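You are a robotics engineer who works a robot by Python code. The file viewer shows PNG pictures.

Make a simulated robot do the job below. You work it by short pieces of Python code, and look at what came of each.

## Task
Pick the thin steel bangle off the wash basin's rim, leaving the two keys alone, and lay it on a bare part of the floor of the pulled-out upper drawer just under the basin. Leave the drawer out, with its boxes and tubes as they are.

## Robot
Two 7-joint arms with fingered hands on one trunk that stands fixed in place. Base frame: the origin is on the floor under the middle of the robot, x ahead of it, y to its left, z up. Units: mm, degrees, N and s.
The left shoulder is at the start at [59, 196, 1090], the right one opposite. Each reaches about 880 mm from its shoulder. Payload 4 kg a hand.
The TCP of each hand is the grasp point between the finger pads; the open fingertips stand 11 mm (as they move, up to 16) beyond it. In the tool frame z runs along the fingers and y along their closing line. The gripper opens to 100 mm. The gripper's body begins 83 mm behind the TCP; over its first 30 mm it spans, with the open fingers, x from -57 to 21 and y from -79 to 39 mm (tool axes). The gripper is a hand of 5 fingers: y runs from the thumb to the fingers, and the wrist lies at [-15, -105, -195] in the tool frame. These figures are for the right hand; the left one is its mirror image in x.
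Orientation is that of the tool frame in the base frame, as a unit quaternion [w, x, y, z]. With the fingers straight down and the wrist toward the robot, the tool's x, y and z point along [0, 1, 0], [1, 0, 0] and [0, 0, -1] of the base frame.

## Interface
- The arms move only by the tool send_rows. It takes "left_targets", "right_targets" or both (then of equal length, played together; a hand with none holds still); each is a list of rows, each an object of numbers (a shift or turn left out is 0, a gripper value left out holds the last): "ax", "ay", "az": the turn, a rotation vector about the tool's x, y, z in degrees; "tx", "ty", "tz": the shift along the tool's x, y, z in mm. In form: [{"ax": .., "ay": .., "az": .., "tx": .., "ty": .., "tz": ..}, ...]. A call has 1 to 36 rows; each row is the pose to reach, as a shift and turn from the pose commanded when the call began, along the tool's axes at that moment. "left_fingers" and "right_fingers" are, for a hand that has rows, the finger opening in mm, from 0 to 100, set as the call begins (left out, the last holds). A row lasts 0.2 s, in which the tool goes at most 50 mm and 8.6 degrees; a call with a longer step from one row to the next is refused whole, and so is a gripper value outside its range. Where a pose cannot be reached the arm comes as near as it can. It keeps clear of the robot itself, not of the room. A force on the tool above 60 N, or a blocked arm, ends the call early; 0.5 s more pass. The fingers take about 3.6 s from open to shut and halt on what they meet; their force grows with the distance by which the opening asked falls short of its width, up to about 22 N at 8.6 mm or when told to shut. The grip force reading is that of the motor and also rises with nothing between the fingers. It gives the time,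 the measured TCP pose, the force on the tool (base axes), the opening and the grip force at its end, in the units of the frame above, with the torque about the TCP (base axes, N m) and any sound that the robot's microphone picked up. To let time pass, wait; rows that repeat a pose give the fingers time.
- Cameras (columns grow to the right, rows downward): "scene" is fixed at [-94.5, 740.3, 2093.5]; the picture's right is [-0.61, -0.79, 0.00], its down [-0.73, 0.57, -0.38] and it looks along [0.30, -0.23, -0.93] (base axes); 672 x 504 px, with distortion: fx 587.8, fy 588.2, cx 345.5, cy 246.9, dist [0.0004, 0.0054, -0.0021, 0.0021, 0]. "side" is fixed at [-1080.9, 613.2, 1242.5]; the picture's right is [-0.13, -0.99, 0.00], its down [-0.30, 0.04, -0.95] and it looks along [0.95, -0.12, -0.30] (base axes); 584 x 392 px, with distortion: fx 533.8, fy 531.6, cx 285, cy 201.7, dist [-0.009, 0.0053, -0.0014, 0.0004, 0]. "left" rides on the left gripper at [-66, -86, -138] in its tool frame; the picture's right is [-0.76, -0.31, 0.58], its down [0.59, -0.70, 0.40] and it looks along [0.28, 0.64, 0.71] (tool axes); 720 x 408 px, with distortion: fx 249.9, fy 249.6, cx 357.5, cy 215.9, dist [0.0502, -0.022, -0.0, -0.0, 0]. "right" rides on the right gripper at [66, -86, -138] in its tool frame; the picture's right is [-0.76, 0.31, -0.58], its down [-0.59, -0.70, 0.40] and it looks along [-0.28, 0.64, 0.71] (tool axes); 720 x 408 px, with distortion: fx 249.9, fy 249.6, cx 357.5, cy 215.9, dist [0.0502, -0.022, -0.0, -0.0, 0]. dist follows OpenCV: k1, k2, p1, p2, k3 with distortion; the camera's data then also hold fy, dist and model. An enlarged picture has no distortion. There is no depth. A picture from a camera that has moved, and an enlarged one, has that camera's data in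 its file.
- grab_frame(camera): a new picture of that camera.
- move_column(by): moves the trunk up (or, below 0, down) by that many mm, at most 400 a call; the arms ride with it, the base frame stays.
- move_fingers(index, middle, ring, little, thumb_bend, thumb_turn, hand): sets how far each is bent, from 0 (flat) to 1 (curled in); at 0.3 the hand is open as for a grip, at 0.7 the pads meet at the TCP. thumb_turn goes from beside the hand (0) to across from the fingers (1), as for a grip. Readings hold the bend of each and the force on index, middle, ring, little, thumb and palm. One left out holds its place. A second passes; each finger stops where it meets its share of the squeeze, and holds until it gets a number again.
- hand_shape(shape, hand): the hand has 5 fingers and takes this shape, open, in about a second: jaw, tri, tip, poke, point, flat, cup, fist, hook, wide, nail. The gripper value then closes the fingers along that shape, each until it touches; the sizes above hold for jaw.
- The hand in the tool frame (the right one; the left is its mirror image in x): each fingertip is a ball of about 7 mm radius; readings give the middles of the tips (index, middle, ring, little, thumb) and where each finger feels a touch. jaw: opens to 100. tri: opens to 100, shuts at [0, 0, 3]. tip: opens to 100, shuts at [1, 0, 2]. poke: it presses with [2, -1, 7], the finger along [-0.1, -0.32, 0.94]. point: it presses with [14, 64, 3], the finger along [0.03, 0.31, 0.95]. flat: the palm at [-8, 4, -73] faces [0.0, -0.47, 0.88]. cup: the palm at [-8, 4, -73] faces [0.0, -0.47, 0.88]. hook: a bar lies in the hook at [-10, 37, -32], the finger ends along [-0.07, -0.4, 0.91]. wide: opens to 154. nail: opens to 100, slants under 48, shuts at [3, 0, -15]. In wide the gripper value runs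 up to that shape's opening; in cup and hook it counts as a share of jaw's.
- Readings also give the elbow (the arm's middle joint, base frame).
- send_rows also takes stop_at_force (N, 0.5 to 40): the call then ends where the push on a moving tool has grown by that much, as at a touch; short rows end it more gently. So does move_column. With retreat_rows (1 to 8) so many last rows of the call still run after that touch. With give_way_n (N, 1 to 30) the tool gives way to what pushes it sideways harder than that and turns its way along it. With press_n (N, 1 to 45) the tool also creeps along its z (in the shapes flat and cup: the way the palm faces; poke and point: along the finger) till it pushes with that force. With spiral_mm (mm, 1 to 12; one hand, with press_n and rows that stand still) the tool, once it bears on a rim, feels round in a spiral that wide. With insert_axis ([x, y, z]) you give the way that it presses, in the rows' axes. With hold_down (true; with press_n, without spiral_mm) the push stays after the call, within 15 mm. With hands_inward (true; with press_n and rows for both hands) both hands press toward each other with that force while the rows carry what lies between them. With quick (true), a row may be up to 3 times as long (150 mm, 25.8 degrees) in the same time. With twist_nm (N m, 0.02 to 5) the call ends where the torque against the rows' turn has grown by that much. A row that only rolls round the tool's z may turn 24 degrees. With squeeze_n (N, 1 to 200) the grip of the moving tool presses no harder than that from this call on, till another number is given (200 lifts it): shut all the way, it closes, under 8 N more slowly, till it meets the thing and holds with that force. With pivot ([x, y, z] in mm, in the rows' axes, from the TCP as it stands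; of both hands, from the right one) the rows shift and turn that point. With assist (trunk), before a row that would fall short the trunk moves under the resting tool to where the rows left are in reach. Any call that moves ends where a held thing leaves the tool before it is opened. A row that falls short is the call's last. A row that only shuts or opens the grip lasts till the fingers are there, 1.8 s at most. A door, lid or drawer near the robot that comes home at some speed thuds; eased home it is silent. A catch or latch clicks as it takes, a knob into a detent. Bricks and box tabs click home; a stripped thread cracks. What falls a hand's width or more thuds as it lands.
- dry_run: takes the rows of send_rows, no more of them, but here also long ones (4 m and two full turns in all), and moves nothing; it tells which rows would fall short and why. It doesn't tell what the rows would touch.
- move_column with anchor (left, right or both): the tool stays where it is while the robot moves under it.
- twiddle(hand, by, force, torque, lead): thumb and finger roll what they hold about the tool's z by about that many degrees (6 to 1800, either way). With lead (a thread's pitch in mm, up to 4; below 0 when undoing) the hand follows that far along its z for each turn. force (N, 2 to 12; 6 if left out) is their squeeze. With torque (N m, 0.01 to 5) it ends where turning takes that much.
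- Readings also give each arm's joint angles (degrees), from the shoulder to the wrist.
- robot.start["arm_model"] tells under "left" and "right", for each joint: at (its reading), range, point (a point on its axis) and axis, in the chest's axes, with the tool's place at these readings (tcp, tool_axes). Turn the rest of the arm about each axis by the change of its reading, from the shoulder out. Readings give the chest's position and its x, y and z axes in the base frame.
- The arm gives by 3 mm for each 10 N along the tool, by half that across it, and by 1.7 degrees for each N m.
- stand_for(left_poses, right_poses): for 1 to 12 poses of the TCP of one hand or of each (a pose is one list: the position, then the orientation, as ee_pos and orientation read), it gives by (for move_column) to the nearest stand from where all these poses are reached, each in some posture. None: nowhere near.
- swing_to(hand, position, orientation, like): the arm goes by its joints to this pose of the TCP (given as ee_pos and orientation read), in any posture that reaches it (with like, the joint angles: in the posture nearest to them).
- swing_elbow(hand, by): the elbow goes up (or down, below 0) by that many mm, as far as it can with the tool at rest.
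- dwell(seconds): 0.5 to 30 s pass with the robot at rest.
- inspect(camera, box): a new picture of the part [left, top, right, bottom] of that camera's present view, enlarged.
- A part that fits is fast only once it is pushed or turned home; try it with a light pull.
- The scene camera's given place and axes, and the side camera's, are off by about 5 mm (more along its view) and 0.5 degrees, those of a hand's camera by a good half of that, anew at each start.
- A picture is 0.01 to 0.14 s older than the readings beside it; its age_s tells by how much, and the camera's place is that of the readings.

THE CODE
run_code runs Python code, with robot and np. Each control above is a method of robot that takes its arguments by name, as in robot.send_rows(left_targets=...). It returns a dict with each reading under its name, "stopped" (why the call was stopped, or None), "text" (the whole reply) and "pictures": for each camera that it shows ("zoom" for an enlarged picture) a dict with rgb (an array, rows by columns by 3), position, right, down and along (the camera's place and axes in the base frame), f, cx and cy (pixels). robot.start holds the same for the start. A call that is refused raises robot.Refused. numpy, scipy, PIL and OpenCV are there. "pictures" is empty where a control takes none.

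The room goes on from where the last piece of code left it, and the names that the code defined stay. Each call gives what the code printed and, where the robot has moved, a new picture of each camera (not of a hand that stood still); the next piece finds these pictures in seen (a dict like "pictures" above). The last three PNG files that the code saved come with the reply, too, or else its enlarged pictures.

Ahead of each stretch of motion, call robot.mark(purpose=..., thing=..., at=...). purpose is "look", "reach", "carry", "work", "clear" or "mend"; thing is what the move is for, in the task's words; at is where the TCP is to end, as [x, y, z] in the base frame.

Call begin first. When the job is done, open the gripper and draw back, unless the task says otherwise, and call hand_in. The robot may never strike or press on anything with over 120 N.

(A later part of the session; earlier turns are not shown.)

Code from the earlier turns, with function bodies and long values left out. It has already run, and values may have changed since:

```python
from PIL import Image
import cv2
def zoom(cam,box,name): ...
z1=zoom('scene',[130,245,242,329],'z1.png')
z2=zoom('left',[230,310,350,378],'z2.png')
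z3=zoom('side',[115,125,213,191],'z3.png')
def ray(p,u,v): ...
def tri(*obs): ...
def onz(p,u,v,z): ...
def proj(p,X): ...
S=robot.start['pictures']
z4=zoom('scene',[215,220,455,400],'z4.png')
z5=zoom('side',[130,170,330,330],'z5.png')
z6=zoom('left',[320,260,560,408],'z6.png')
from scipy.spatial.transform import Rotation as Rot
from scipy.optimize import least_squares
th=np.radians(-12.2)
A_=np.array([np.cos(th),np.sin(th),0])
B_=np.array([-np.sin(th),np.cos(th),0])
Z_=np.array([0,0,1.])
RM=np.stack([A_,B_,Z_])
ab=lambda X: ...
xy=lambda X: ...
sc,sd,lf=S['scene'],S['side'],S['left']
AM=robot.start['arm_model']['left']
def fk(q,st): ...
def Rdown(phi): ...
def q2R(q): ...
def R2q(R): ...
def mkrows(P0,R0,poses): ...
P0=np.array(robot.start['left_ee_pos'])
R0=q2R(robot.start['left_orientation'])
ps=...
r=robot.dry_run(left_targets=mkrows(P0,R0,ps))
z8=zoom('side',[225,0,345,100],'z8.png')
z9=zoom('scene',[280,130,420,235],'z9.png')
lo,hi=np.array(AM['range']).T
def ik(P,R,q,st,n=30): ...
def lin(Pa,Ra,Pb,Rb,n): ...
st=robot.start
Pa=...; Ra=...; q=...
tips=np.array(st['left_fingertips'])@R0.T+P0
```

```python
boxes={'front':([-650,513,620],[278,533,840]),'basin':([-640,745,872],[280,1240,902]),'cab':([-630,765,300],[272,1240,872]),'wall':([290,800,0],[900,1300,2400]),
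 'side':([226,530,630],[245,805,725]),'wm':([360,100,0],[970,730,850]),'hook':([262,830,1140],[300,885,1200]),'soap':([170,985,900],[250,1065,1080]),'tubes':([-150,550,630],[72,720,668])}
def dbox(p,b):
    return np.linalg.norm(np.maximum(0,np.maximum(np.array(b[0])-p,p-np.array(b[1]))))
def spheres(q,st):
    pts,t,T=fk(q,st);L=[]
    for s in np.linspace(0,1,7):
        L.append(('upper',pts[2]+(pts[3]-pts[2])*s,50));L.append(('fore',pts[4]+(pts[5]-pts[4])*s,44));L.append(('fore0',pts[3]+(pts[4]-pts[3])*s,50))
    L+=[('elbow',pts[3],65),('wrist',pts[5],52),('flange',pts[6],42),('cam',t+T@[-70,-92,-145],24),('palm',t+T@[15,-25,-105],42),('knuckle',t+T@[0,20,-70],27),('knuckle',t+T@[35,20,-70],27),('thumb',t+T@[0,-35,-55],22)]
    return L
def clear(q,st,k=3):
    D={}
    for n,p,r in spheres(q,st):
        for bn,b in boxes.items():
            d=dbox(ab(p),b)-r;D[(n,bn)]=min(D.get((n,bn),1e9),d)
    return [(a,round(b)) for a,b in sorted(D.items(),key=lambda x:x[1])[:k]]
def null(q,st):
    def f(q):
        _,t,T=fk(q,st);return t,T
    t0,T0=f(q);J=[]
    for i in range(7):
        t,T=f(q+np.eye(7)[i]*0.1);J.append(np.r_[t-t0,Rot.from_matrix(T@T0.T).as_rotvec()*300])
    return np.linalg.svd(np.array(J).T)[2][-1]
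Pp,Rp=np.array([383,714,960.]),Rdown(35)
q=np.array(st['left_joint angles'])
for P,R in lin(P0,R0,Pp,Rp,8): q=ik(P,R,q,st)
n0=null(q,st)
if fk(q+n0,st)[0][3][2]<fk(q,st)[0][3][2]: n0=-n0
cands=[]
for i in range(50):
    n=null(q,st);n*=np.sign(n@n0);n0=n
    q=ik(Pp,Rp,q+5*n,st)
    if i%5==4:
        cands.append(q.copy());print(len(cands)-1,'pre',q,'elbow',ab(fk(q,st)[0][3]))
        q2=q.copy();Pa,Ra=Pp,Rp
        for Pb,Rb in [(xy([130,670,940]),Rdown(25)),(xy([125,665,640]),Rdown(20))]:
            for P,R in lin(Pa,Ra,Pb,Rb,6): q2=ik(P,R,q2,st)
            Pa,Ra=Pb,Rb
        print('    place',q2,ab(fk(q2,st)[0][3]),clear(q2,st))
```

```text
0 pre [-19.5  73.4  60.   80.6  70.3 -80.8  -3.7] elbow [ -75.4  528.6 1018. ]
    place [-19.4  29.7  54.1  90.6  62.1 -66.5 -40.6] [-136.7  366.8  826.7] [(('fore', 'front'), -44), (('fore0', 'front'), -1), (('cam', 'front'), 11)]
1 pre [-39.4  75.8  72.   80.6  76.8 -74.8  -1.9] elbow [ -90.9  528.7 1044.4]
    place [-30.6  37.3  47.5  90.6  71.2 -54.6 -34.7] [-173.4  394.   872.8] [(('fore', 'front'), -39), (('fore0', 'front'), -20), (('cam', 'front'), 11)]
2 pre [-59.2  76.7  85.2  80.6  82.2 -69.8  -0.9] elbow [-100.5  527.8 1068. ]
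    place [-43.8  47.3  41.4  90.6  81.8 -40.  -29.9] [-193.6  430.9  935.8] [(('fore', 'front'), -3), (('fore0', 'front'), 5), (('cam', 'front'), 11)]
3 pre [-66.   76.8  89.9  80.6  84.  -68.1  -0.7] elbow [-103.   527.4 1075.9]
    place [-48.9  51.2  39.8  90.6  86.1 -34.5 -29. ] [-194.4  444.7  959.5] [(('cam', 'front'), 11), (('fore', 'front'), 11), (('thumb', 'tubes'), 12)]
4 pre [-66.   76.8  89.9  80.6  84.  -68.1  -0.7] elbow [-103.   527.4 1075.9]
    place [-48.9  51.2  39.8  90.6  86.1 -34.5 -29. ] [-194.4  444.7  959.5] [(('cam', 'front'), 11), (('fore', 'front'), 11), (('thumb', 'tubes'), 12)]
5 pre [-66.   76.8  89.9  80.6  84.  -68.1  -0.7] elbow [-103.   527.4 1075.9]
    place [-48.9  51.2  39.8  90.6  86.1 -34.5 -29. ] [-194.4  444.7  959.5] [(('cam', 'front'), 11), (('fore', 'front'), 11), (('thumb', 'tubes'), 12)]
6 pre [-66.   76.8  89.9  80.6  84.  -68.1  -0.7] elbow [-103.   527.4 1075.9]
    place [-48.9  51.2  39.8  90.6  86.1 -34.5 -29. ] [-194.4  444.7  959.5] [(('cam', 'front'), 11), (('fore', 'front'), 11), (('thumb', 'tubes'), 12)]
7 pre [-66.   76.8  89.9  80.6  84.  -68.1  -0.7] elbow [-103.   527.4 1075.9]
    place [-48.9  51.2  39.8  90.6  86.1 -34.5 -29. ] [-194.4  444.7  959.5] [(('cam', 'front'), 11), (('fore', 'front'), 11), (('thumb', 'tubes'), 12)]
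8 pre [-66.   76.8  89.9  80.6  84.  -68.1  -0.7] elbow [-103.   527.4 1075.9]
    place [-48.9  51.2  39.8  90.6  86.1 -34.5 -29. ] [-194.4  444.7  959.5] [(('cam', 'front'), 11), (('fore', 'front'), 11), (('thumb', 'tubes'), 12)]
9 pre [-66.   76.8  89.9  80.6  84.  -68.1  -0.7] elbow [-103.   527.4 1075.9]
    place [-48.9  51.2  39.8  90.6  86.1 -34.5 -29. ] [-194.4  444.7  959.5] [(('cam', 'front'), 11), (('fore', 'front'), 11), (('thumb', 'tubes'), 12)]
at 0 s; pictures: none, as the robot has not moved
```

```python
def stz(dz):
    return {'chest axes':st['chest axes'],'chest position':np.array(st['chest position'])+[0,0,dz]}
for dz in (0,100,150,180,200):
  for phi,pl in ((20,[130,670,640]),(45,[150,685,640])):
    q=np.array(st['left_joint angles']);s2=stz(dz);Pa,Ra=P0+[0,0,dz],R0
    out=[]
    for Pb,Rb in [([383,714,950],Rdown(45)),([383,714,900],Rdown(45)),([383,714,950],Rdown(45)),(xy([pl[0],pl[1]-10,930]),Rdown(phi)),(xy(pl),Rdown(phi))]:
        for P,R in lin(Pa,Ra,Pb,Rb,5): q=ik(P,R,q,s2)
        Pa,Ra=Pb,Rb;out.append(q.copy())
    print(dz,phi,'pick',out[1],ab(fk(out[1],s2)[0][3]),'\n     place',q,ab(fk(q,s2)[0][3]),clear(q,s2,4))
rng=np.random.default_rng(0)
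sol=[]
for k in range(40):
    q=ik(xy([140,675,640]),Rdown(30),np.array([rng.uniform(-60,160),rng.uniform(40,140),rng.uniform(-140,60),90,rng.uniform(0,160),-40,rng.uniform(-90,90)]),st,60)
    pts,t,T=fk(q,st)
    if np.linalg.norm(t-xy([140,675,640]))<1: sol.append((pts[3][2],q,ab(pts[3])))
for s in sorted(sol,key=lambda s:s[0]): print(s[1],s[2])
```

```text
0 20 pick [ -2.1  62.   49.2  85.6  52.  -83.9   2.9] [-55.2 509.8 947.7] 
     place [ -9.4  25.2  59.8  89.4  54.1 -75.2 -46.4] [-91.8 354.7 798.9] [(('fore', 'front'), -44), (('fore0', 'front'), 7), (('thumb', 'tubes'), 15), (('cam', 'front'), 16)]
0 45 pick [ -2.1  62.   49.2  85.6  52.  -83.9   2.9] [-55.2 509.8 947.7] 
     place [-11.   24.8  52.7  94.9  37.8 -65.1 -12.4] [-96.8 349.7 798.3] [(('fore', 'front'), -44), (('cam', 'front'), 13), (('knuckle', 'cab'), 14), (('fore0', 'front'), 18)]
100 20 pick [ -0.8  52.1  45.3  83.2  46.  -75.3  -1.8] [-51.9 480.2 995.1] 
     place [ -8.2  25.3  52.4  72.5  58.4 -60.3 -56.8] [-82.9 355.4 896.2] [(('fore', 'front'), -33), (('fore0', 'front'), 15), (('thumb', 'tubes'), 15), (('cam', 'front'), 16)]
100 45 pick [ -0.8  52.1  45.3  83.2  46.  -75.3  -1.8] [-51.9 480.2 995.1] 
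     place [ -8.6  23.6  46.5  78.5  39.4 -49.3 -19.1] [-81.9 344.4 890.5] [(('fore', 'front'), -39), (('cam', 'front'), 13), (('knuckle', 'cab'), 14), (('fore0', 'front'), 28)]
150 20 pick [  0.5  47.9  43.4  79.9  43.4 -70.3  -5. ] [ -45.9  465.5 1023.9] 
     place [ -5.2  26.6  48.9  60.5  62.5 -53.6 -64.9] [-66.6 364.5 946.1] [(('fore', 'front'), -14), (('thumb', 'tubes'), 15), (('cam', 'front'), 16), (('knuckle', 'cab'), 28)]
150 45 pick [  0.5  47.9  43.4  79.9  43.4 -70.3  -5. ] [ -45.9  465.5 1023.9] 
     place [ -5.7  24.2  43.3  67.2  42.6 -41.  -24.9] [-65.9 350.1 938.5] [(('fore', 'front'), -23), (('cam', 'front'), 13), (('knuckle', 'cab'), 14), (('knuckle', 'side'), 35)]
180 20 pick [  1.6  45.5  42.4  77.2  42.1 -67.   -7.2] [ -40.8  457.2 1042.9] 
     place [ -2.1  27.8  47.2  51.3  65.9 -49.9 -71.8] [-50.9 373.8 977.3] [(('fore', 'front'), -4), (('thumb', 'tubes'), 15), (('cam', 'front'), 16), (('knuckle', 'cab'), 28)]
180 45 pick [  1.6  45.5  42.4  77.2  42.1 -67.   -7.2] [ -40.8  457.2 1042.9] 
     place [ -3.1  25.2  41.3  58.9  46.4 -35.9 -30.1] [-52.2 357.3 968.7] [(('fore', 'front'), -12), (('cam', 'front'), 13), (('knuckle', 'cab'), 14), (('knuckle', 'side'), 35)]
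200 20 pick [  2.4  44.1  41.8  75.1  41.4 -64.8  -8.8] [ -36.7  452.  1056.4] 
     place [  1.   29.1  46.4  43.4  68.7 -47.7 -77.9] [ -36.2  383.2 1000.1] [(('fore', 'front'), 4), (('thumb', 'tubes'), 15), (('cam', 'front'), 16), (('knuckle', 'cab'), 28)]
200 45 pick [  2.4  44.1  41.8  75.1  41.4 -64.8  -8.8] [ -36.7  452.  1056.4] 
     place [ -0.8  26.1  39.8  52.3  50.3 -32.4 -35.1] [-40.6 364.  989.8] [(('fore', 'front'), -6), (('cam', 'front'), 13), (('knuckle', 'cab'), 14), (('knuckle', 'side'), 35)]
[ 10.7  15.3  72.8  92.2  31.2 -85.2 -51.7] [ 16.2 325.4 767.4]
[ 33.   12.1  90.7  92.3  10.  -93.6 -73.8] [131.8 332.9 792.5]
[-11.2  25.1  56.4  92.3  49.2 -69.3 -32.6] [-99.1 351.9 800.3]
[ 157.2  147.  -131.3   92.2   57.5  -58.1  -23.4] [-147.7  379.7  842.1]
[-25.9  35.3  46.8  92.2  59.6 -55.  -21.1] [-157.9  388.1  855.4]
[-26.6  35.8  46.5  92.3  59.9 -54.3 -20.6] [-159.9  389.7  858.2]
[-27.8  36.8  45.8  92.2  60.8 -53.  -19.7] [-163.3  393.4  863.8]
[ 58.3  16.8 110.8  92.2 164.   92.2  79.4] [224.1 378.5 879. ]
[ 58.3  16.8 110.8  92.2 164.   92.2  79.4] [224.1 378.5 879. ]
[-33.4  41.2  42.8  92.2  64.1 -47.1 -15.6] [-176.2  409.9  890.4]
[-34.4  42.   42.3  92.2  64.7 -46.  -14.9] [-178.   412.9  895.2]
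[-45.3  51.   38.1  92.2  70.2 -34.4  -7.5] [-186.8  445.1  948.9]
[-63.3  63.8  36.7  92.2  75.1 -17.9   4.2] [-169.   487.4 1022.4]
[-64.4  64.4  36.9  92.2  75.3 -17.1   4.8] [-167.2  489.3 1025.9]
[-66.   65.3  37.1  92.2  75.3 -15.9   5.9] [-164.6  492.  1030.6]
[ 111.1  113.1 -142.3   92.2 -104.8   13.9 -172. ] [-159.6  496.6 1039. ]
[  98.5  107.9 -137.6   92.2   69.5   -6.8   20.4] [-138.9  511.3 1066. ]
[  95.4  106.9 -136.    92.2   65.7   -5.5   25.5] [-134.3  513.9 1071. ]
[  94.   106.5 -135.3   92.2   63.4   -4.9   28.4] [-132.2  515.  1073. ]
[  82.2  103.7 -128.1   92.2    3.8   -2.1   91.9] [-116.5  522.4 1087.2]
[  79.3  103.2 -126.2   92.2  -19.9   -2.2  116.5] [-113.1  523.8 1089.9]
[  76.6  102.8 -124.3   92.2  143.5    2.6  -46.1] [-109.9  525.  1092.3]
[  74.4  102.5 -122.8   92.2  134.6    3.   -36.7] [-107.6  525.9 1094. ]
[  73.5  102.3 -122.1   92.2  131.6    3.2  -33.4] [-106.5  526.3 1094.8]
[  64.4  101.3 -115.4   92.2  115.7    5.1  -15.5] [ -97.4  529.5 1101.1]
[  54.9  100.6 -108.1   92.2  -69.9   -7.   172. ] [ -88.7  532.1 1106.5]
[  54.9  100.6 -108.1   92.2  -69.9   -7.   172. ] [ -88.7  532.1 1106.5]
[  54.9  100.6 -108.1   92.2  -69.9   -7.   172. ] [ -88.7  532.1 1106.5]
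[  53.7  100.5 -107.2   92.2  -70.3   -7.2  172. ] [ -87.7  532.4 1107.1]
[  51.8  100.4 -105.7   92.2  109.2    7.6   -6.5] [ -86.   532.9 1108. ]
[  47.   100.2 -101.9   92.2  107.9    8.5   -4.3] [ -81.9  533.9 1110.3]
[ 41.2 100.1 -97.3  92.2 106.8   9.6  -2.2] [ -77.1  535.2 1112.9]
[ 33.6 100.  -91.2  92.2 105.9  10.9   0. ] [ -70.8  536.6 1116. ]
[-66.  125.7 -37.2  92.2 117.9  50.8  30. ] [ 134.2  525.8 1119.1]
[-18.  103.8 -51.8  92.2 105.6  22.2  11.2] [ -15.4  544.2 1134.6]
at 0 s; pictures: none, as the robot has not moved
```

```python
Pp,Rp=np.array([378,711,955.]),Rdown(40)
for g in ([5,92,10,81,95,-60,0],[5,98,0,81,100,-50,0],[5,105,-10,81,110,-40,0],[-15,85,30,81,90,-60,0]):
    q=ik(Pp,Rp,g,st);print('pre',q,ab(fk(q,st)[0][3]),clear(q,st))
    q0=np.array(st['left_joint angles'])
    for s in np.linspace(0,1,6):
        pts,t,T=fk(q0+(q-q0)*s,st);print('    ',ab(t),np.round(T[:,2]*100),clear(q0+(q-q0)*s,st,1))
    Pa,Ra=Pp,Rp
    for Pb,Rb in [([383,714,900],Rp),([383,714,950],Rp),(xy([150,680,940]),Rdown(25)),(xy([140,675,800]),Rdown(20)),(xy([130,675,640]),Rdown(20))]:
        for P,R in lin(Pa,Ra,Pb,Rb,6): q=ik(P,R,q,st)
        Pa,Ra=Pb,Rb;print('  ->',q,ab(fk(q,st)[0][3]),clear(q,st))
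```

```text
pre [  57.7   39.5   56.9   84.2   -1.6 -111.4  -42.2] [161.8 479.  943.2] [(('knuckle', 'wall'), 30), (('elbow', 'front'), 44), (('upper', 'front'), 59)]
     [ 227.4  502.3 1122.3] [   0.   -0. -100.] [(('elbow', 'front'), 144)]
     [ 219.   598.9 1136.9] [ 21.   5. -98.] [(('elbow', 'front'), 101)]
     [ 197.1  684.2 1119.7] [ 29.  11. -95.] [(('elbow', 'front'), 65)]
     [ 182.2  745.5 1072.3] [ 26.  11. -96.] [(('elbow', 'front'), 41)]
     [ 188.7  775.5 1010.2] [ 15.   7. -99.] [(('elbow', 'front'), 32)]
     [219.2 774.8 955. ] [  -0.   -0. -100.] [(('knuckle', 'wall'), 30)]
  -> [  52.6   35.6   61.6   83.8   -0.9 -105.7  -43.9] [160.3 462.2 914.1] [(('elbow', 'front'), 25), (('knuckle', 'wall'), 25), (('thumb', 'basin'), 31)]
  -> [  57.7   39.3   56.8   83.    -1.7 -110.1  -42.1] [162.2 478.5 942.9] [(('knuckle', 'wall'), 25), (('elbow', 'front'), 44), (('palm', 'wall'), 57)]
  -> [   8.6   47.8   68.2  105.4   52.6 -115.   -20.6] [-27.8 474.1 880.3] [(('elbow', 'front'), -9), (('upper', 'front'), 6), (('fore0', 'front'), 6)]
  -> [   1.6   32.4   68.9  102.8   49.7 -101.8  -36.8] [-45.9 403.4 815.5] [(('fore0', 'front'), -26), (('fore', 'front'), -20), (('knuckle', 'basin'), 3)]
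  -> [ -0.3  21.9  66.2  88.2  46.3 -82.5 -53.1] [-46.9 347.8 782.9] [(('fore', 'front'), -44), (('fore0', 'front'), 11), (('thumb', 'tubes'), 15)]
pre [ 133.5  105.3 -103.7   84.2   74.7  -73.2    5.6] [-102.   525.3 1047.5] [(('knuckle', 'wall'), 30), (('palm', 'wall'), 62), (('palm', 'hook'), 81)]
     [ 227.4  502.3 1122.3] [   0.   -0. -100.] [(('elbow', 'front'), 144)]
     [ 281.9  519.5 1133.6] [   2.    3. -100.] [(('elbow', 'front'), 177)]
     [ 305.   566.6 1135.2] [   3.    7. -100.] [(('knuckle', 'wall'), 173)]
     [ 292.   641.9 1115.7] [  3.  10. -99.] [(('knuckle', 'wall'), 98)]
     [ 252.6  722.  1058.4] [   2.    7. -100.] [(('knuckle', 'wall'), 32)]
     [219.2 774.8 955. ] [   0.    0. -100.] [(('knuckle', 'wall'), 30)]
  -> [ 131.8  106.7 -111.    83.8   75.4  -64.1    6.2] [-108.   522.1 1040.8] [(('knuckle', 'wall'), 25), (('thumb', 'basin'), 31), (('knuckle', 'basin'), 41)]
  -> [ 133.3  104.6 -104.8   83.    75.1  -71.8    5.4] [ -98.7  526.7 1049.6] [(('knuckle', 'wall'), 25), (('palm', 'wall'), 57), (('palm', 'hook'), 80)]
  -> [133.6 123.1 -96.4 105.4  81.  -81.4  -6.3] [-175.5  473.9  991.9] [(('knuckle', 'basin'), 84), (('elbow', 'front'), 92), (('thumb', 'basin'), 101)]
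  -> [ 135.7  131.8 -115.   102.9   78.8  -64.9  -19.3] [-195.3  439.   951.2] [(('knuckle', 'basin'), 3), (('palm', 'basin'), 23), (('knuckle', 'cab'), 23)]
  -> [ 145.2  137.  -136.3   88.2   76.6  -48.3  -33.1] [-177.8  417.6  900.3] [(('fore', 'front'), -21), (('fore0', 'front'), -20), (('thumb', 'tubes'), 15)]
pre [ 66.1 108.3 -61.   84.2  94.9 -53.1   7.7] [-117.3  517.2 1145.6] [(('knuckle', 'wall'), 30), (('palm', 'wall'), 62), (('palm', 'hook'), 81)]
     [ 227.4  502.3 1122.3] [   0.   -0. -100.] [(('elbow', 'front'), 144)]
     [ 290.4  507.1 1111.9] [  -3.   -3. -100.] [(('elbow', 'front'), 176)]
     [ 330.2  537.2 1087.7] [  -5.   -5. -100.] [(('knuckle', 'wall'), 194)]
     [ 338.1  598.7 1052.9] [  -4.   -5. -100.] [(('knuckle', 'wall'), 131)]
     [ 303.2  684.7 1009.5] [  -2.   -4. -100.] [(('knuckle', 'wall'), 45)]
     [219.2 774.8 955. ] [   0.    0. -100.] [(('knuckle', 'wall'), 30)]
  -> [ 65.  106.8 -68.5  83.9  95.  -44.5   8.2] [-109.7  521.5 1138. ] [(('knuckle', 'wall'), 25), (('thumb', 'basin'), 31), (('knuckle', 'basin'), 41)]
  -> [ 66.1 107.2 -61.2  83.   94.6 -52.9   7.3] [-112.1  519.9 1142.1] [(('knuckle', 'wall'), 25), (('palm', 'wall'), 57), (('palm', 'hook'), 80)]
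  -> [ 74.8 125.9 -74.7 105.4 107.3 -46.6  -9.1] [-204.5  458.4 1166. ] [(('knuckle', 'basin'), 84), (('thumb', 'basin'), 101), (('palm', 'basin'), 114)]
  -> [ 80.7 120.8 -99.5 102.9 108.  -29.1 -22.1] [-192.4  476.4 1128.6] [(('knuckle', 'basin'), 3), (('palm', 'basin'), 23), (('knuckle', 'cab'), 23)]
  -> [ 105.8  110.9 -140.6   88.2  123.   -13.1  -44.8] [-152.2  502.8 1051.6] [(('thumb', 'tubes'), 15), (('cam', 'front'), 21), (('knuckle', 'cab'), 23)]
pre [  0.7  66.6  51.8  84.2  56.6 -89.9  -2. ] [-48.7 522.1 973.8] [(('knuckle', 'wall'), 30), (('palm', 'wall'), 62), (('elbow', 'front'), 69)]
     [ 227.4  502.3 1122.3] [   0.   -0. -100.] [(('elbow', 'front'), 144)]
     [ 246.4  554.6 1111.6] [   5.   -5. -100.] [(('elbow', 'front'), 129)]
     [ 256.4  611.7 1089.2] [  8.  -7. -99.] [(('elbow', 'front'), 114)]
     [ 255.9  670.1 1054.9] [  9.  -6. -99.] [(('knuckle', 'wall'), 69)]
     [ 243.6  725.6 1009.5] [   6.   -4. -100.] [(('knuckle', 'wall'), 37)]
     [219.2 774.8 955. ] [   0.    0. -100.] [(('knuckle', 'wall'), 30)]
  -> [ -0.5  61.8  49.5  83.8  54.5 -84.3  -3.5] [-51.6 510.2 946.7] [(('knuckle', 'wall'), 25), (('thumb', 'basin'), 31), (('knuckle', 'basin'), 41)]
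  -> [  1.2  66.9  50.3  83.   56.8 -88.6  -2.1] [-47.  522.8 975. ] [(('knuckle', 'wall'), 25), (('palm', 'wall'), 57), (('elbow', 'front'), 70)]
  -> [  -6.7   51.5   71.   105.4   62.7 -105.4  -14.1] [-82.2 476.  902. ] [(('elbow', 'front'), 7), (('upper', 'front'), 22), (('fore0', 'front'), 22)]
  -> [-10.4  36.5  66.3 102.8  58.9 -92.4 -30. ] [-99.6 410.9 839.3] [(('fore0', 'front'), -13), (('fore', 'front'), -7), (('knuckle', 'basin'), 3)]
  -> [ -9.5  26.2  59.5  88.2  54.7 -74.6 -46.5] [-92.4 359.6 801.8] [(('fore', 'front'), -44), (('fore0', 'front'), 2), (('thumb', 'tubes'), 15)]
at 0 s; pictures: none, as the robot has not moved
```

```python
q=ik(Pp,Rp,[66.1,108.3,-61.,84.2,94.9,-53.1,7.7],st)
n0=null(q,st)
if fk(q+n0,st)[0][3][2]<fk(q,st)[0][3][2]: n0=-n0
fam=[]
for i in range(32):
    n=null(q,st);n*=np.sign(n@n0);n0=n
    q=ik(Pp,Rp,q+5*n,st)
    if i%5==3:
        fam.append(q.copy());print(len(fam)-1,'pre',q,'elbow',ab(fk(q,st)[0][3]))
        print('   swing',[ab(fk(q0+(q-q0)*s,st)[1]).round().tolist() for s in (.25,.5,.7,.85,.95)],min(clear(q0+(q-q0)*s,st,1)[0][1] for s in np.linspace(0,1,21)))
        q2=q.copy();Pa,Ra=Pp,Rp
        for Pb,Rb in [([383,714,900],Rp),(xy([140,665,940]),Rdown(25)),(xy([135,670,640]),Rdown(20))]:
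            for P,R in lin(Pa,Ra,Pb,Rb,6): q2=ik(P,R,q2,st)
            Pa,Ra=Pb,Rb
            print('    ->',q2,ab(fk(q2,st)[0][3]),clear(q2,st,2))
```

```text
0 pre [ 50.9 111.7 -54.   84.2 102.7 -46.6   6.3] elbow [-111.5  512.1 1177.8]
   swing [[306.0, 505.0, 1100.0], [345.0, 552.0, 1057.0], [334.0, 628.0, 1015.0], [293.0, 700.0, 984.0], [248.0, 750.0, 965.0]] 10
    -> [ 50.1 109.  -60.3  83.9 101.6 -39.1   7.1] [-101.9  519.5 1163.8] [(('knuckle', 'wall'), 25), (('thumb', 'basin'), 31)]
    -> [ 64.3 130.8 -72.9 109.  115.1 -38.6 -12.4] [-204.5  441.8 1208. ] [(('knuckle', 'basin'), 88), (('thumb', 'basin'), 111)]
    -> [ 101.4  109.  -139.    89.4  127.5  -10.4  -46.9] [-144.2  508.1 1060.8] [(('cam', 'front'), 16), (('thumb', 'tubes'), 18)]
1 pre [ 34.1 117.3 -49.2  84.2 116.  -37.6   1.6] elbow [ -94.2  503.2 1221. ]
   swing [[310.0, 493.0, 1091.0], [351.0, 531.0, 1037.0], [341.0, 608.0, 992.0], [299.0, 688.0, 966.0], [250.0, 746.0, 957.0]] 13
    -> [ 32.4 113.2 -52.9  83.9 113.7 -31.3   2.8] [ -83.9  515.  1200.1] [(('knuckle', 'wall'), 25), (('thumb', 'basin'), 31)]
    -> [ 55.3 132.7 -71.1 109.  124.2 -32.7 -18.2] [-189.2  437.7 1239.4] [(('knuckle', 'basin'), 88), (('thumb', 'basin'), 111)]
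    -> [  98.8  108.1 -137.9   89.4  133.8   -9.4  -52. ] [-140.1  510.7 1065.5] [(('cam', 'front'), 16), (('thumb', 'tubes'), 18)]
2 pre [ 21.5 122.8 -48.2  84.2 133.  -30.1  -7.5] elbow [ -68.9  493.5 1256.7]
   swing [[311.0, 478.0, 1082.0], [352.0, 506.0, 1018.0], [344.0, 584.0, 970.0], [302.0, 673.0, 950.0], [252.0, 741.0, 950.0]] 17
    -> [ 18.4 118.1 -49.5  83.9 131.  -24.2  -6.9] [ -58.4  508.9 1232.4] [(('knuckle', 'wall'), 25), (('thumb', 'basin'), 31)]
    -> [ 47.4 134.6 -70.  109.  134.9 -27.9 -26. ] [-171.6  434.  1265.9] [(('knuckle', 'basin'), 88), (('thumb', 'basin'), 111)]
    -> [  96.1  107.2 -136.6   89.4  141.1   -8.5  -58.1] [-135.9  513.1 1069.9] [(('cam', 'front'), 16), (('thumb', 'tubes'), 18)]
3 pre [ 12.6 127.3 -49.   84.2 151.7 -25.6 -20. ] elbow [ -42.8  484.9 1280.7]
   swing [[308.0, 462.0, 1074.0], [349.0, 479.0, 1006.0], [345.0, 559.0, 956.0], [305.0, 659.0, 937.0], [253.0, 736.0, 944.0]] 17
    -> [  9.2 122.1 -48.8  83.9 150.3 -20.  -20.3] [ -34.3  503.2 1253.4] [(('knuckle', 'wall'), 25), (('thumb', 'basin'), 31)]
    -> [ 39.9 136.6 -69.3 109.  148.8 -24.1 -37.1] [-150.7  430.3 1289.9] [(('knuckle', 'basin'), 88), (('thumb', 'basin'), 111)]
    -> [  92.6  106.2 -134.9   89.4  151.5   -7.7  -67.1] [-130.8  515.8 1074.9] [(('cam', 'front'), 16), (('thumb', 'tubes'), 18)]
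4 pre [  8.  129.8 -49.9  84.2 164.  -24.1 -29. ] elbow [ -26.5  480.  1291.8]
   swing [[305.0, 452.0, 1070.0], [345.0, 462.0, 1001.0], [345.0, 544.0, 950.0], [307.0, 650.0, 931.0], [254.0, 733.0, 941.0]] 17
    -> [  4.8 124.2 -48.9  83.9 162.8 -18.7 -29.8] [ -20.3  499.9 1262.7] [(('knuckle', 'wall'), 25), (('thumb', 'basin'), 31)]
    -> [ 35.4 137.9 -69.  109.  159.2 -22.4 -45.8] [-136.4  428.1 1303.3] [(('knuckle', 'basin'), 88), (('thumb', 'basin'), 111)]
    -> [  90.   105.5 -133.4   89.4  160.2   -7.2  -74.9] [-127.   517.7 1078.5] [(('cam', 'front'), 16), (('thumb', 'tubes'), 18)]
5 pre [  8.  129.8 -49.9  84.2 164.  -24.1 -29. ] elbow [ -26.5  480.  1291.8]
   swing [[305.0, 452.0, 1070.0], [345.0, 462.0, 1001.0], [345.0, 544.0, 950.0], [307.0, 650.0, 931.0], [254.0, 733.0, 941.0]] 17
    -> [  4.8 124.2 -48.9  83.9 162.9 -18.7 -29.8] [ -20.3  499.9 1262.7] [(('knuckle', 'wall'), 25), (('thumb', 'basin'), 31)]
    -> [ 35.4 137.9 -69.  109.  159.2 -22.4 -45.8] [-136.4  428.1 1303.3] [(('knuckle', 'basin'), 88), (('thumb', 'basin'), 111)]
    -> [  90.   105.5 -133.4   89.4  160.2   -7.2  -74.9] [-127.   517.7 1078.5] [(('cam', 'front'), 16), (('thumb', 'tubes'), 18)]
at 0 s; pictures: none, as the robot has not moved
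```

```python
Pp,Rp=xy([203,752,970.]),Rdown(42)
qlike=ik(Pp,Rp,[55,110.5,-55.5,84.2,100.5,-48,6.8],st)
print(qlike,ab(fk(qlike,st)[0][3]),min((clear(q0+(qlike-q0)*s,st,1)[0] for s in np.linspace(0,1,31)),key=lambda x:x[1]))
def show(r):
    print('stopped',r['stopped'])
    for k,v in r.items():
        if k.startswith('left') or k in('t','chest position') or 'sound' in k: print(' ',k,v)
    print('  tcp ab',ab(r['left_ee_pos']),'elbow ab',ab(r['left_elbow']))
assert min(clear(q0+(qlike-q0)*s,st,1)[0][1] for s in np.linspace(0,1,31))>35
robot.mark(purpose='reach',thing='thin steel bangle',at=Pp.tolist())
r=robot.hand_shape(shape='nail',hand='left');show(r)
r=robot.swing_to(hand='left',position=Pp.tolist(),orientation=[float(v) for v in R2q(Rp)],like=qlike.tolist());show(r)
```

```text
[ 55.1 116.4 -56.7  91.5  99.9 -47.5  12.5] [-135.2  497.4 1189.9] (('knuckle', 'wall'), 35)
Traceback (most recent call last):
  File "code10", line 10, in <module>
    assert min(clear(q0+(qlike-q0)*s,st,1)[0][1] for s in np.linspace(0,1,31))>35
           ^^^^^^^^^^^^^^^^^^^^^^^^^^^^^^^^^^^^^^^^^^^^^^^^^^^^^^^^^^^^^^^^^^^^^^
AssertionError
at 0 s; pictures: none, as the robot has not moved
```

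```python
Pp,Rp=xy([188,735,980.]),Rdown(42)
qlike=ik(Pp,Rp,qlike,st)
c=min((clear(q0+(qlike-q0)*s,st,1)[0] for s in np.linspace(0,1,31)),key=lambda x:x[1]);print(qlike,c)
assert c[1]>48
robot.mark(purpose='reach',thing='thin steel bangle',at=Pp.tolist())
r=robot.hand_shape(shape='nail',hand='left');show(r)
r=robot.swing_to(hand='left',position=Pp.tolist(),orientation=[float(v) for v in R2q(Rp)],like=qlike.tolist());show(r)
```

```text
[ 56.5 120.6 -58.1  96.1 100.9 -47.   13.5] (('knuckle', 'wall'), 55)
stopped None
  t 0.9
  left_ee_pos [330.2, 442.7, 1121.5]
  left_orientation [-0.001, 0.707, 0.707, -0.001]
  left_ft_force [0.2, -0.1, 0.0]
  left_moment [0.03, 0.02, 0.03]
  left_grip_width 100.0
  left_finger_force 0.0
  left_shape nail
  left_bend [0.3, 0.89, 0.9, 0.92, 0.29, 0.98]
  left_finger forces [0.0, 0.0, 0.0, 0.0, 0.1, 0.0]
  left_fingertips [[-0.6, 55.2, 0.5], [9.8, -10.7, -29.3], [23.7, -14.4, -35.0], [35.0, -14.0, -42.5], [0.3, -57.3, 3.0]]
  left_joint angles [5.8, 78.9, 60.3, 119.9, 92.9, -112.5, 21.8]
  left_elbow [75.3, 542.3, 1047.6]
  chest position [38.3, 0.2, 1092.1]
  tcp ab [ 229.2  502.5 1121.5] elbow ab [ -41.   546.  1047.6]
stopped None
  t 5.0
  left_ee_pos [339.1, 679.2, 979.0]
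  left_orientation [-0.001, 0.502, 0.865, 0.0]
  left_ft_force [0.2, 1.0, -0.4]
  left_moment [0.03, -0.05, 0.0]
  left_grip_width 100.0
  left_finger_force 0.0
  left_shape nail
  left_bend [0.3, 0.91, 0.94, 0.96, 0.29, 0.98]
  left_finger forces [0.0, 0.0, 0.0, 0.1, 0.0, 0.0]
  left_fingertips [[-0.6, 55.2, 0.5], [7.4, -12.2, -32.5], [23.4, -16.2, -41.2], [33.4, -16.0, -48.2], [0.3, -57.3, 3.0]]
  left_joint angles [56.8, 120.8, -58.4, 96.3, 100.8, -47.1, 13.4]
  left_elbow [-48.0, 504.9, 1200.8]
  chest position [38.3, 0.2, 1092.1]
  tcp ab [187.9 735.5 979. ] elbow ab [-153.6  483.4 1200.8]
at 5 s; pictures: scene, left, side
```

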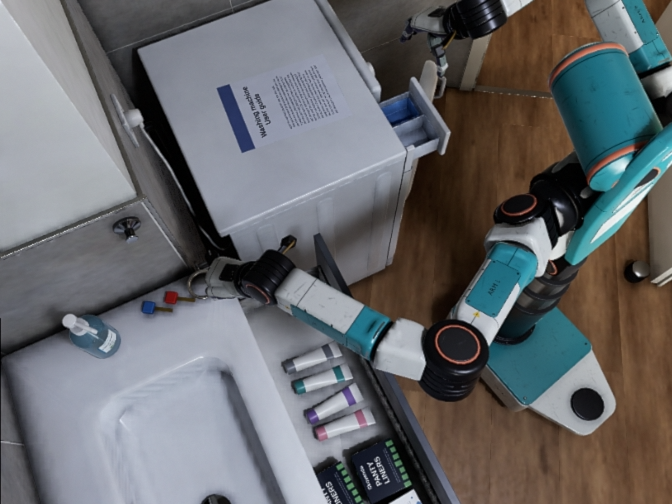

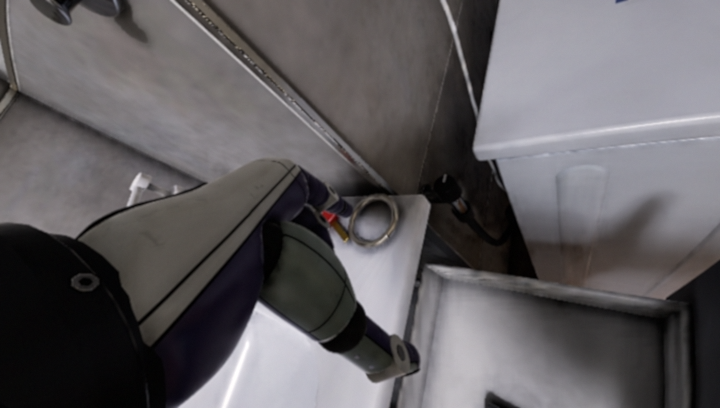

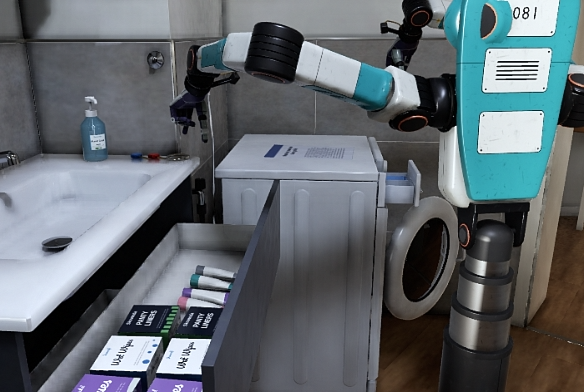

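```python
r1=r;seen1=dict(seen)
def zoom(cam,box,name):
    p=robot.inspect(camera=cam,box=box)['pictures']['zoom']
    Image.fromarray(p['rgb']).save(name);return p
y1=zoom('left',[315,185,435,253],'y1.png')
y2=zoom('side',[122,105,220,171],'y2.png')
y3=zoom('left',[400,235,710,408],'y3.png')
```

```text
at 5 s; pictures: y1.png, y2.png, y3.png
```

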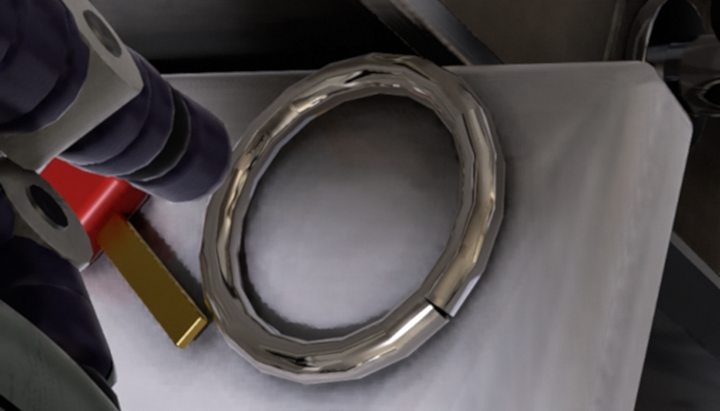

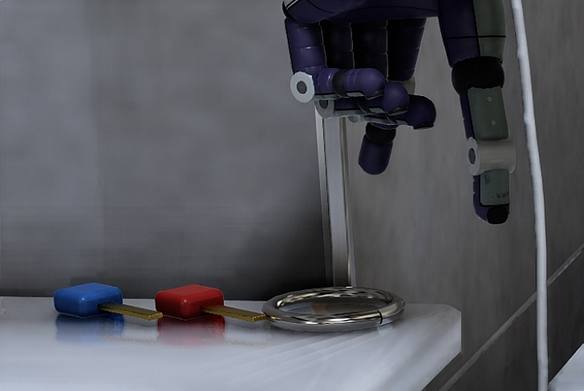

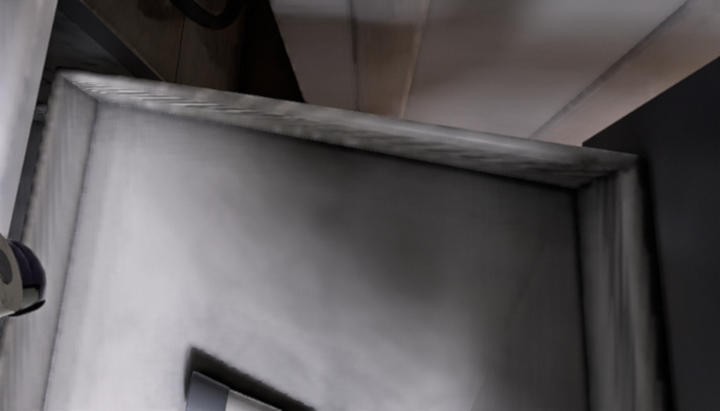

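```python
def corr(p,c):
    Rm=np.stack([p['right'],p['down'],p['along']],1);p=dict(p)
    p['position']=p['position']+Rm@c[:3];Rm=Rm@Rot.from_rotvec(np.radians(c[3:])).as_matrix()
    p['right'],p['down'],p['along']=Rm.T;return p
def tipsw(r): return np.array(r['left_fingertips'])@q2R(r['left_orientation']).T+np.array(r['left_ee_pos'])
obs={'redtip':[(0,z1,391,333),(2,z2,336,317),(1,z3,301,198),(2,y1,191,331)],
'bluetip':[(0,z1,256,393),(2,z2,228,347),(1,z3,196,196)],
'seam':[(0,z1,522,243),(2,z2,467,244),(1,z3,421,197),(2,y1,439,309)],
'ringc':[(0,z1,436.5,236),(1,z3,374,191),(2,y1,354,208)],
'redhead':[(0,z1,246,315),(2,z2,238,245),(1,z3,230,172)],
'bluehead':[(0,z1,111,376),(2,z2,140,275),(1,z3,129,170)],
'fin':[(0,z4,277,43),(1,z5,400,24),(2,z6,375,82)],
'fout':[(0,z4,294,37),(1,z5,413,24),(2,z6,397,74)],
'corner':[(0,z1,545,103),(1,z3,488,186),(2,y1,650,62)],
'dtop':[(1,z5,163,130),(2,y3,60,74)],
'dfloor':[(1,z5,168,194),(2,y3,98,101)],
'greycap':[(0,z4,196,401),(2,y3,193,373)],
}
known=[(1,y2,374,160,tipsw(r1)[0]),(1,y2,491,208,tipsw(r1)[4]),(1,z8,294,326,tipsw(st)[4]),(1,z8,257,311,tipsw(st)[1]),(2,y1,185,150,tipsw(r1)[0])]
names=list(obs)
X0=np.array([tri(*[o[1:] for o in obs[n]])[0] for n in names])
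def res(x):
    c=x[:18].reshape(3,6);X=x[18:].reshape(-1,3);e=[]
    for n,Xi in zip(names,X):
        for k,p,u,v in obs[n]: e+=list((proj(corr(p,c[k]),Xi)[0]-[u,v])/(4 if (n in('ringc','corner','greycap') or p is y1) else 2))
    for k,p,u,v,Xi in known: e+=list((proj(corr(p,c[k]),Xi)[0]-[u,v])/(2 if k<2 else 8))
    e+=list((c/np.array([[4,4,8,.4,.4,.4]]*2+[[2,2,4,.25,.25,.25]])).ravel())
    return np.array(e)
s=least_squares(res,np.r_[np.zeros(18),X0.ravel()]);CC=s.x[:18].reshape(3,6);print(np.round(CC,2).tolist(),s.cost)
for n,X in zip(names,s.x[18:].reshape(-1,3)):print(n,X,ab(X))
for k,p,u,v,Xi in known:print((u,v),proj(p,Xi),proj(corr(p,CC[k]),Xi))
```

```text
[[0.31, -0.85, 4.54, 0.26, -0.03, 0.29], [-0.94, -1.93, -1.38, -0.13, -0.02, -0.19], [-3.31, -0.65, 0.13, 0.08, -0.23, 0.04]] 15.069659927797538
redtip [392.9 762.9 905.8] [222.8 828.7 905.8]
bluetip [403.6 811.9 905.3] [222.9 878.9 905.3]
seam [391.3 708.  905.2] [232.8 774.7 905.2]
ringc [415.6 730.2 901.8] [251.9 801.6 901.8]
redhead [428.5 798.9 909.9] [250.  871.4 909.9]
bluehead [439.2 847.6 909.6] [250.2 921.2 909.6]
fin [384.5 461.2 836.5] [278.4 532.1 836.5]
fout [381.2 447.3 837.3] [278.  517.8 837.3]
corner [435.9 672.7 898. ] [283.9 749.7 898. ]
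dtop [414.3 746.4 705.3] [247.2 817.1 705.3]
dfloor [412.  744.9 622.7] [245.2 815.2 622.7]
greycap [228.9 682.2 640.9] [ 79.6 715.2 640.9]
(374, 160) [[368.4 166. ]] [[373.4 161.7]]
(491, 208) [[484.9 209.1]] [[489.8 205.4]]
(294, 326) [[290.9 326.8]] [[294.7 325.5]]
(257, 311) [[254.3 312.9]] [[258.  311.2]]
(185, 150) [[155.8 144.7]] [[185.6 151.6]]
at 5 s; pictures: none, as the robot has not moved
```

```python
outl=[(2,y1,[(380,53),(420,57),(470,88),(497,140),(505,190),(497,250),(470,295),(410,356),(360,378),(310,383),(260,371),(220,330),(200,260),(207,205),(235,148),(280,95),(330,64),(385,95),(420,103),(450,135),(462,185),(452,235),(420,285),(380,316),(330,337),(290,336),(255,310),(240,260),(247,205),(275,155),(320,112)]),
(0,z1,[(442,146),(490,162),(522,197),(531,240),(515,285),(475,317),(425,326),(375,313),(348,275),(342,235),(355,192),(395,157),(440,167),(485,183),(507,228),(497,268),(465,296),(425,303),(385,290),(363,245),(375,200),(405,175)]),
(1,z3,[(303,188),(446,187),(375,168),(370,213),(330,210),(420,207)]),
(2,z2,[(324,220),(335,160),(335,285),(385,324),(440,300),(478,245),(488,195),(350,220),(362,160),(390,295),(440,258),(460,200)])]
tt=np.linspace(0,2*np.pi,1440,endpoint=False);circ=np.stack([np.cos(tt),np.sin(tt),0*tt],1)
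def ringres(p,pts,g):
    Cc=g[:3]+g[3]*circ;e=[]
    for u,v in pts:
        o,d=ray(p,u,v);e.append(np.linalg.norm(np.cross(Cc-o,d),axis=1).min()-g[4])
    return np.array(e)
obs.pop('ringc',None);obs.pop('corner',None);names=list(obs)
def fit(g0):
    X0=np.array([tri(*[o[1:] for o in obs[n]])[0] for n in names])
    def res2(x):
        c=x[:18].reshape(3,6)
        return np.r_[res(x[:-5]),np.concatenate([ringres(corr(p,c[k]),pts,x[-5:])/0.9 for k,p,pts in outl])]
    s=least_squares(res2,np.r_[CC.ravel(),X0.ravel(),g0],diff_step=None)
    return s.x[:18].reshape(3,6),s.x[18:-5].reshape(-1,3),s.x[-5:],s.cost
CC,XX,G,cost=fit([413,730,904,30.5,4]);print(np.round(CC,2).tolist(),G,ab(G[:3]),cost)
for n,X in zip(names,XX):print(n,X,ab(X))
for i,(k,p,pts) in enumerate(outl[:3]):
    im=p['rgb'].copy()
    for u,v in proj(corr(p,CC[k]),G[:3]+G[3]*circ[::20]): cv2.circle(im,(int(round(u)),int(round(v))),1,(255,0,0),-1)
    Image.fromarray(im).save(f'o{i}.png')
```

```text
[[-0.07, -1.22, 3.6, 0.23, 0.02, 0.31], [-0.6, -1.84, -0.85, -0.11, -0.04, -0.22], [-3.23, -0.53, -0.93, 0.13, -0.18, 0.02]] [414.2 730.6 903.5  29.8   4. ] [250.5 801.7 903.5] 17.114179827470853
redtip [392.7 762.7 905.7] [222.7 828.5 905.7]
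bluetip [403.4 811.7 905.1] [222.7 878.6 905.1]
seam [391.1 707.7 905.1] [232.7 774.4 905.1]
redhead [428.3 798.6 909.7] [249.9 871.1 909.7]
bluehead [439.  847.4 909.4] [250.  921.  909.4]
fin [384.1 460.7 836.5] [278.  531.5 836.5]
fout [380.7 446.8 837.4] [277.7 517.1 837.4]
dtop [414.5 745.9 705. ] [247.5 816.6 705. ]
dfloor [412.2 744.4 622.5] [245.5 814.6 622.5]
greycap [228.5 681.8 639. ] [ 79.3 714.7 639. ]
at 5 s; pictures: o0.png, o1.png, o2.png
```

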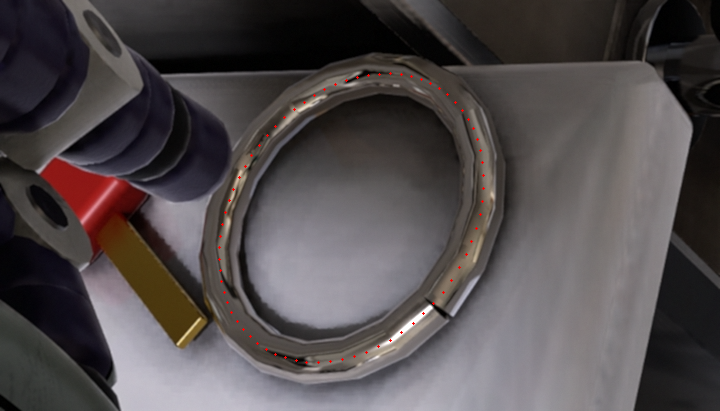

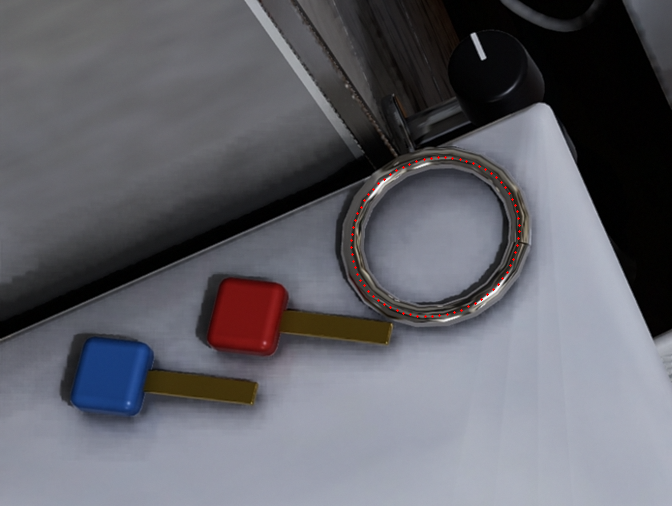

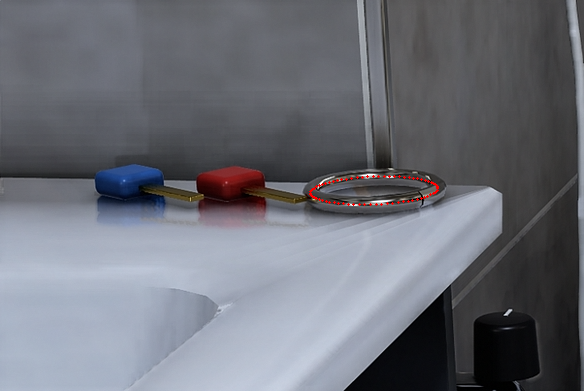

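```python
cur=[Pp.copy(),Rp.copy()]
def ease(Pa,Ra,Pb,Rb,n):
    rv=Rot.from_matrix(Ra.T@Rb).as_rotvec();u=np.arange(1,n+1)/n;u=u*u*(3-2*u)
    return [(np.asarray(Pa)+(np.asarray(Pb)-np.asarray(Pa))*s,Ra@Rot.from_rotvec(rv*s).as_matrix()) for s in u]
def go(poses,**kw):
    r=robot.send_rows(left_targets=mkrows(cur[0],cur[1],poses),**kw)
    if r['stopped'] or 'press_n' in kw: cur[0]=np.array(r['left_ee_pos'],float);cur[1]=poses[-1][1]
    else: cur[0]=np.array(poses[-1][0],float);cur[1]=poses[-1][1]
    show(r);return r
Rg=Rdown(32);band=G[:3]-G[3]*Rg[:,1]
Ph=np.r_[(band+2*Rg[:,0])[:2],920.]
robot.mark(purpose='reach',thing='thin steel bangle',at=Ph.tolist())
r2=go(ease(*cur,Ph,Rg,13),left_fingers=20)
x1=zoom('left',[305,205,455,290],'x1.png')
x2=zoom('side',[135,115,233,181],'x2.png')
x3=zoom('scene',[150,240,262,324],'x3.png')
print(band,tipsw(r2))
```

```text
stopped None
  t 8.1
  left_ee_pos [385.8, 722.6, 919.8]
  left_orientation [-0.001, 0.573, 0.819, 0.0]
  left_ft_force [0.7, -0.1, -1.1]
  left_moment [0.0, -0.04, -0.01]
  left_grip_width 20.2
  left_finger_force 0.3
  left_shape nail
  left_bend [0.72, 0.91, 0.93, 0.96, 0.48, 1.0]
  left_finger forces [0.1, 0.1, 0.0, 0.0, 0.0, 0.1]
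  left_fingertips [[-2.5, 17.3, -13.8], [7.4, -12.2, -32.5], [24.1, -16.4, -41.4], [33.4, -16.0, -48.2], [-3.9, -18.1, -14.7]]
  left_joint angles [59.4, 106.3, -61.8, 77.8, 107.0, -47.0, -8.9]
  left_elbow [14.9, 534.4, 1144.8]
  left joints allow a turn about the tool's z of [60.0, -110.0]
  chest position [38.3, 0.3, 1092.1]
  tcp ab [224.4 787.8 919.8] elbow ab [ -98.4  525.5 1144.8]
[386.2 720.5 903.5] [[402.9 726.2 933.6]
 [371.9 725.3 952.3]
 [362.2 739.6 961.3]
 [359.4 748.4 968.1]
 [370.2 712.7 934.5]]
at 8 s; pictures: scene, left, side, x1.png, x2.png, x3.png
```

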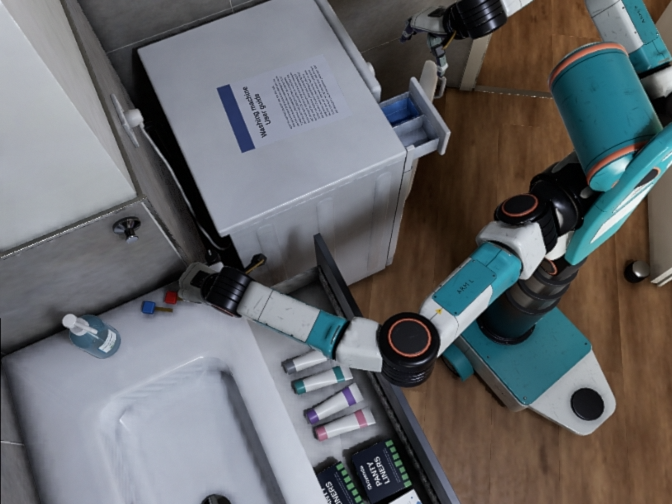

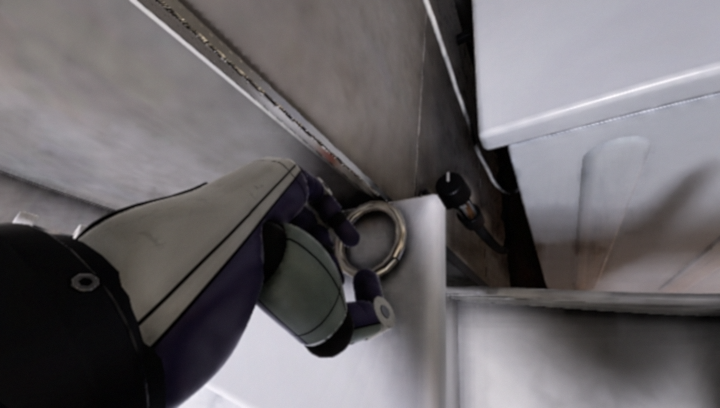

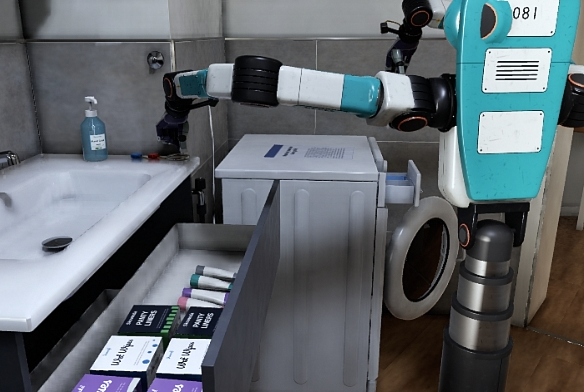

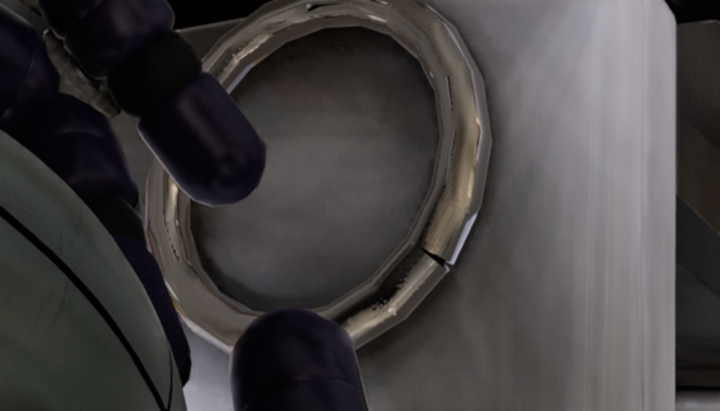

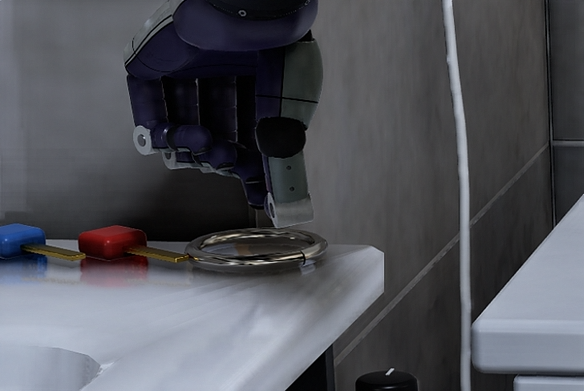

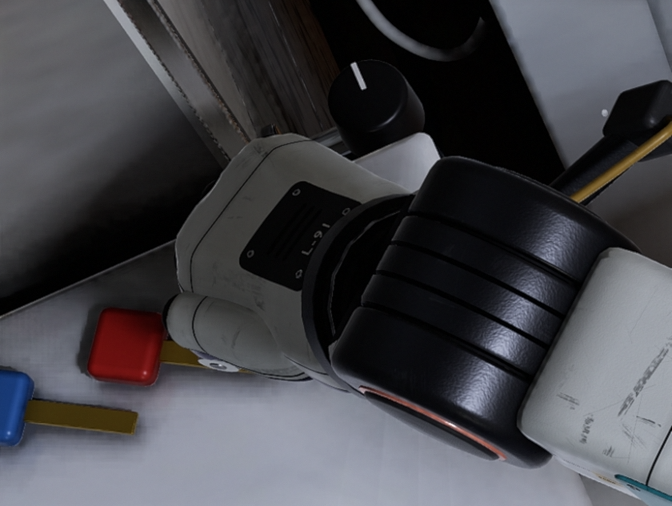

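```python
outl.append((2,x1,[(450,28),(482,78),(492,140),(480,210),(405,320),(225,352),(182,318),(150,255),(146,200),(205,57),(240,22),(365,26),(405,42),(432,90),(440,145),(428,205),(400,255),(360,290),(255,310),(215,288),(192,240),(255,68),(295,37)]))
obs['seam'].append((2,x1,434,256));obs['redtip'].append((1,x2,185,257))
known+= [(2,x1,222,160,tipsw(r2)[0]),(2,x1,288,360,tipsw(r2)[4])]
CC,XX,G,cost=fit(G);print(np.round(CC,2).tolist(),G,ab(G[:3]),cost)
for k,p,u,v,Xi in known:print((u,v),proj(p,Xi),proj(corr(p,CC[k]),Xi))
for i,(k,p) in enumerate(((2,x1),(1,x2))):
    im=np.clip(255*(p['rgb']/255.)**0.55,0,255).astype(np.uint8);pc=corr(p,CC[k])
    for u,v in proj(pc,G[:3]+G[3]*circ[::20]): cv2.circle(im,(int(round(u)),int(round(v))),1,(255,0,0),-1)
    for X in tipsw(r2)[[0,4]]:
        u,v=proj(pc,X)[0];cv2.circle(im,(int(round(u)),int(round(v))),int(7.5*p['f']/((X-pc['position'])@pc['along'])),(0,255,0),1)
        u,v=proj(pc,np.r_[X[:2],903.5])[0];cv2.circle(im,(int(round(u)),int(round(v))),3,(0,255,255),-1)
    Image.fromarray(im).resize((im.shape[1]*2,im.shape[0]*2),Image.LANCZOS).save(f'o{i}.png')
```

```text
[[-0.24, -1.3, 5.18, 0.22, 0.03, 0.33], [-0.96, -2.15, -0.37, -0.12, -0.01, -0.27], [-3.33, -1.26, 0.27, -0.03, -0.09, 0.11]] [413.9 730.3 903.3  29.7   3.9] [250.2 801.2 903.3] 23.68235486635968
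(374, 160) [[368.4 166. ]] [[373.2 161.2]]
(491, 208) [[484.9 209.1]] [[489.6 205.2]]
(294, 326) [[290.9 326.8]] [[295.1 325.6]]
(257, 311) [[254.3 312.9]] [[258.4 311.3]]
(185, 150) [[155.8 144.7]] [[182. 153.]]
(222, 160) [[191.5 145.4]] [[216.6 153.6]]
(288, 360) [[273.6 350.5]] [[302.9 360.3]]
at 8 s; pictures: o0.png, o1.png
```

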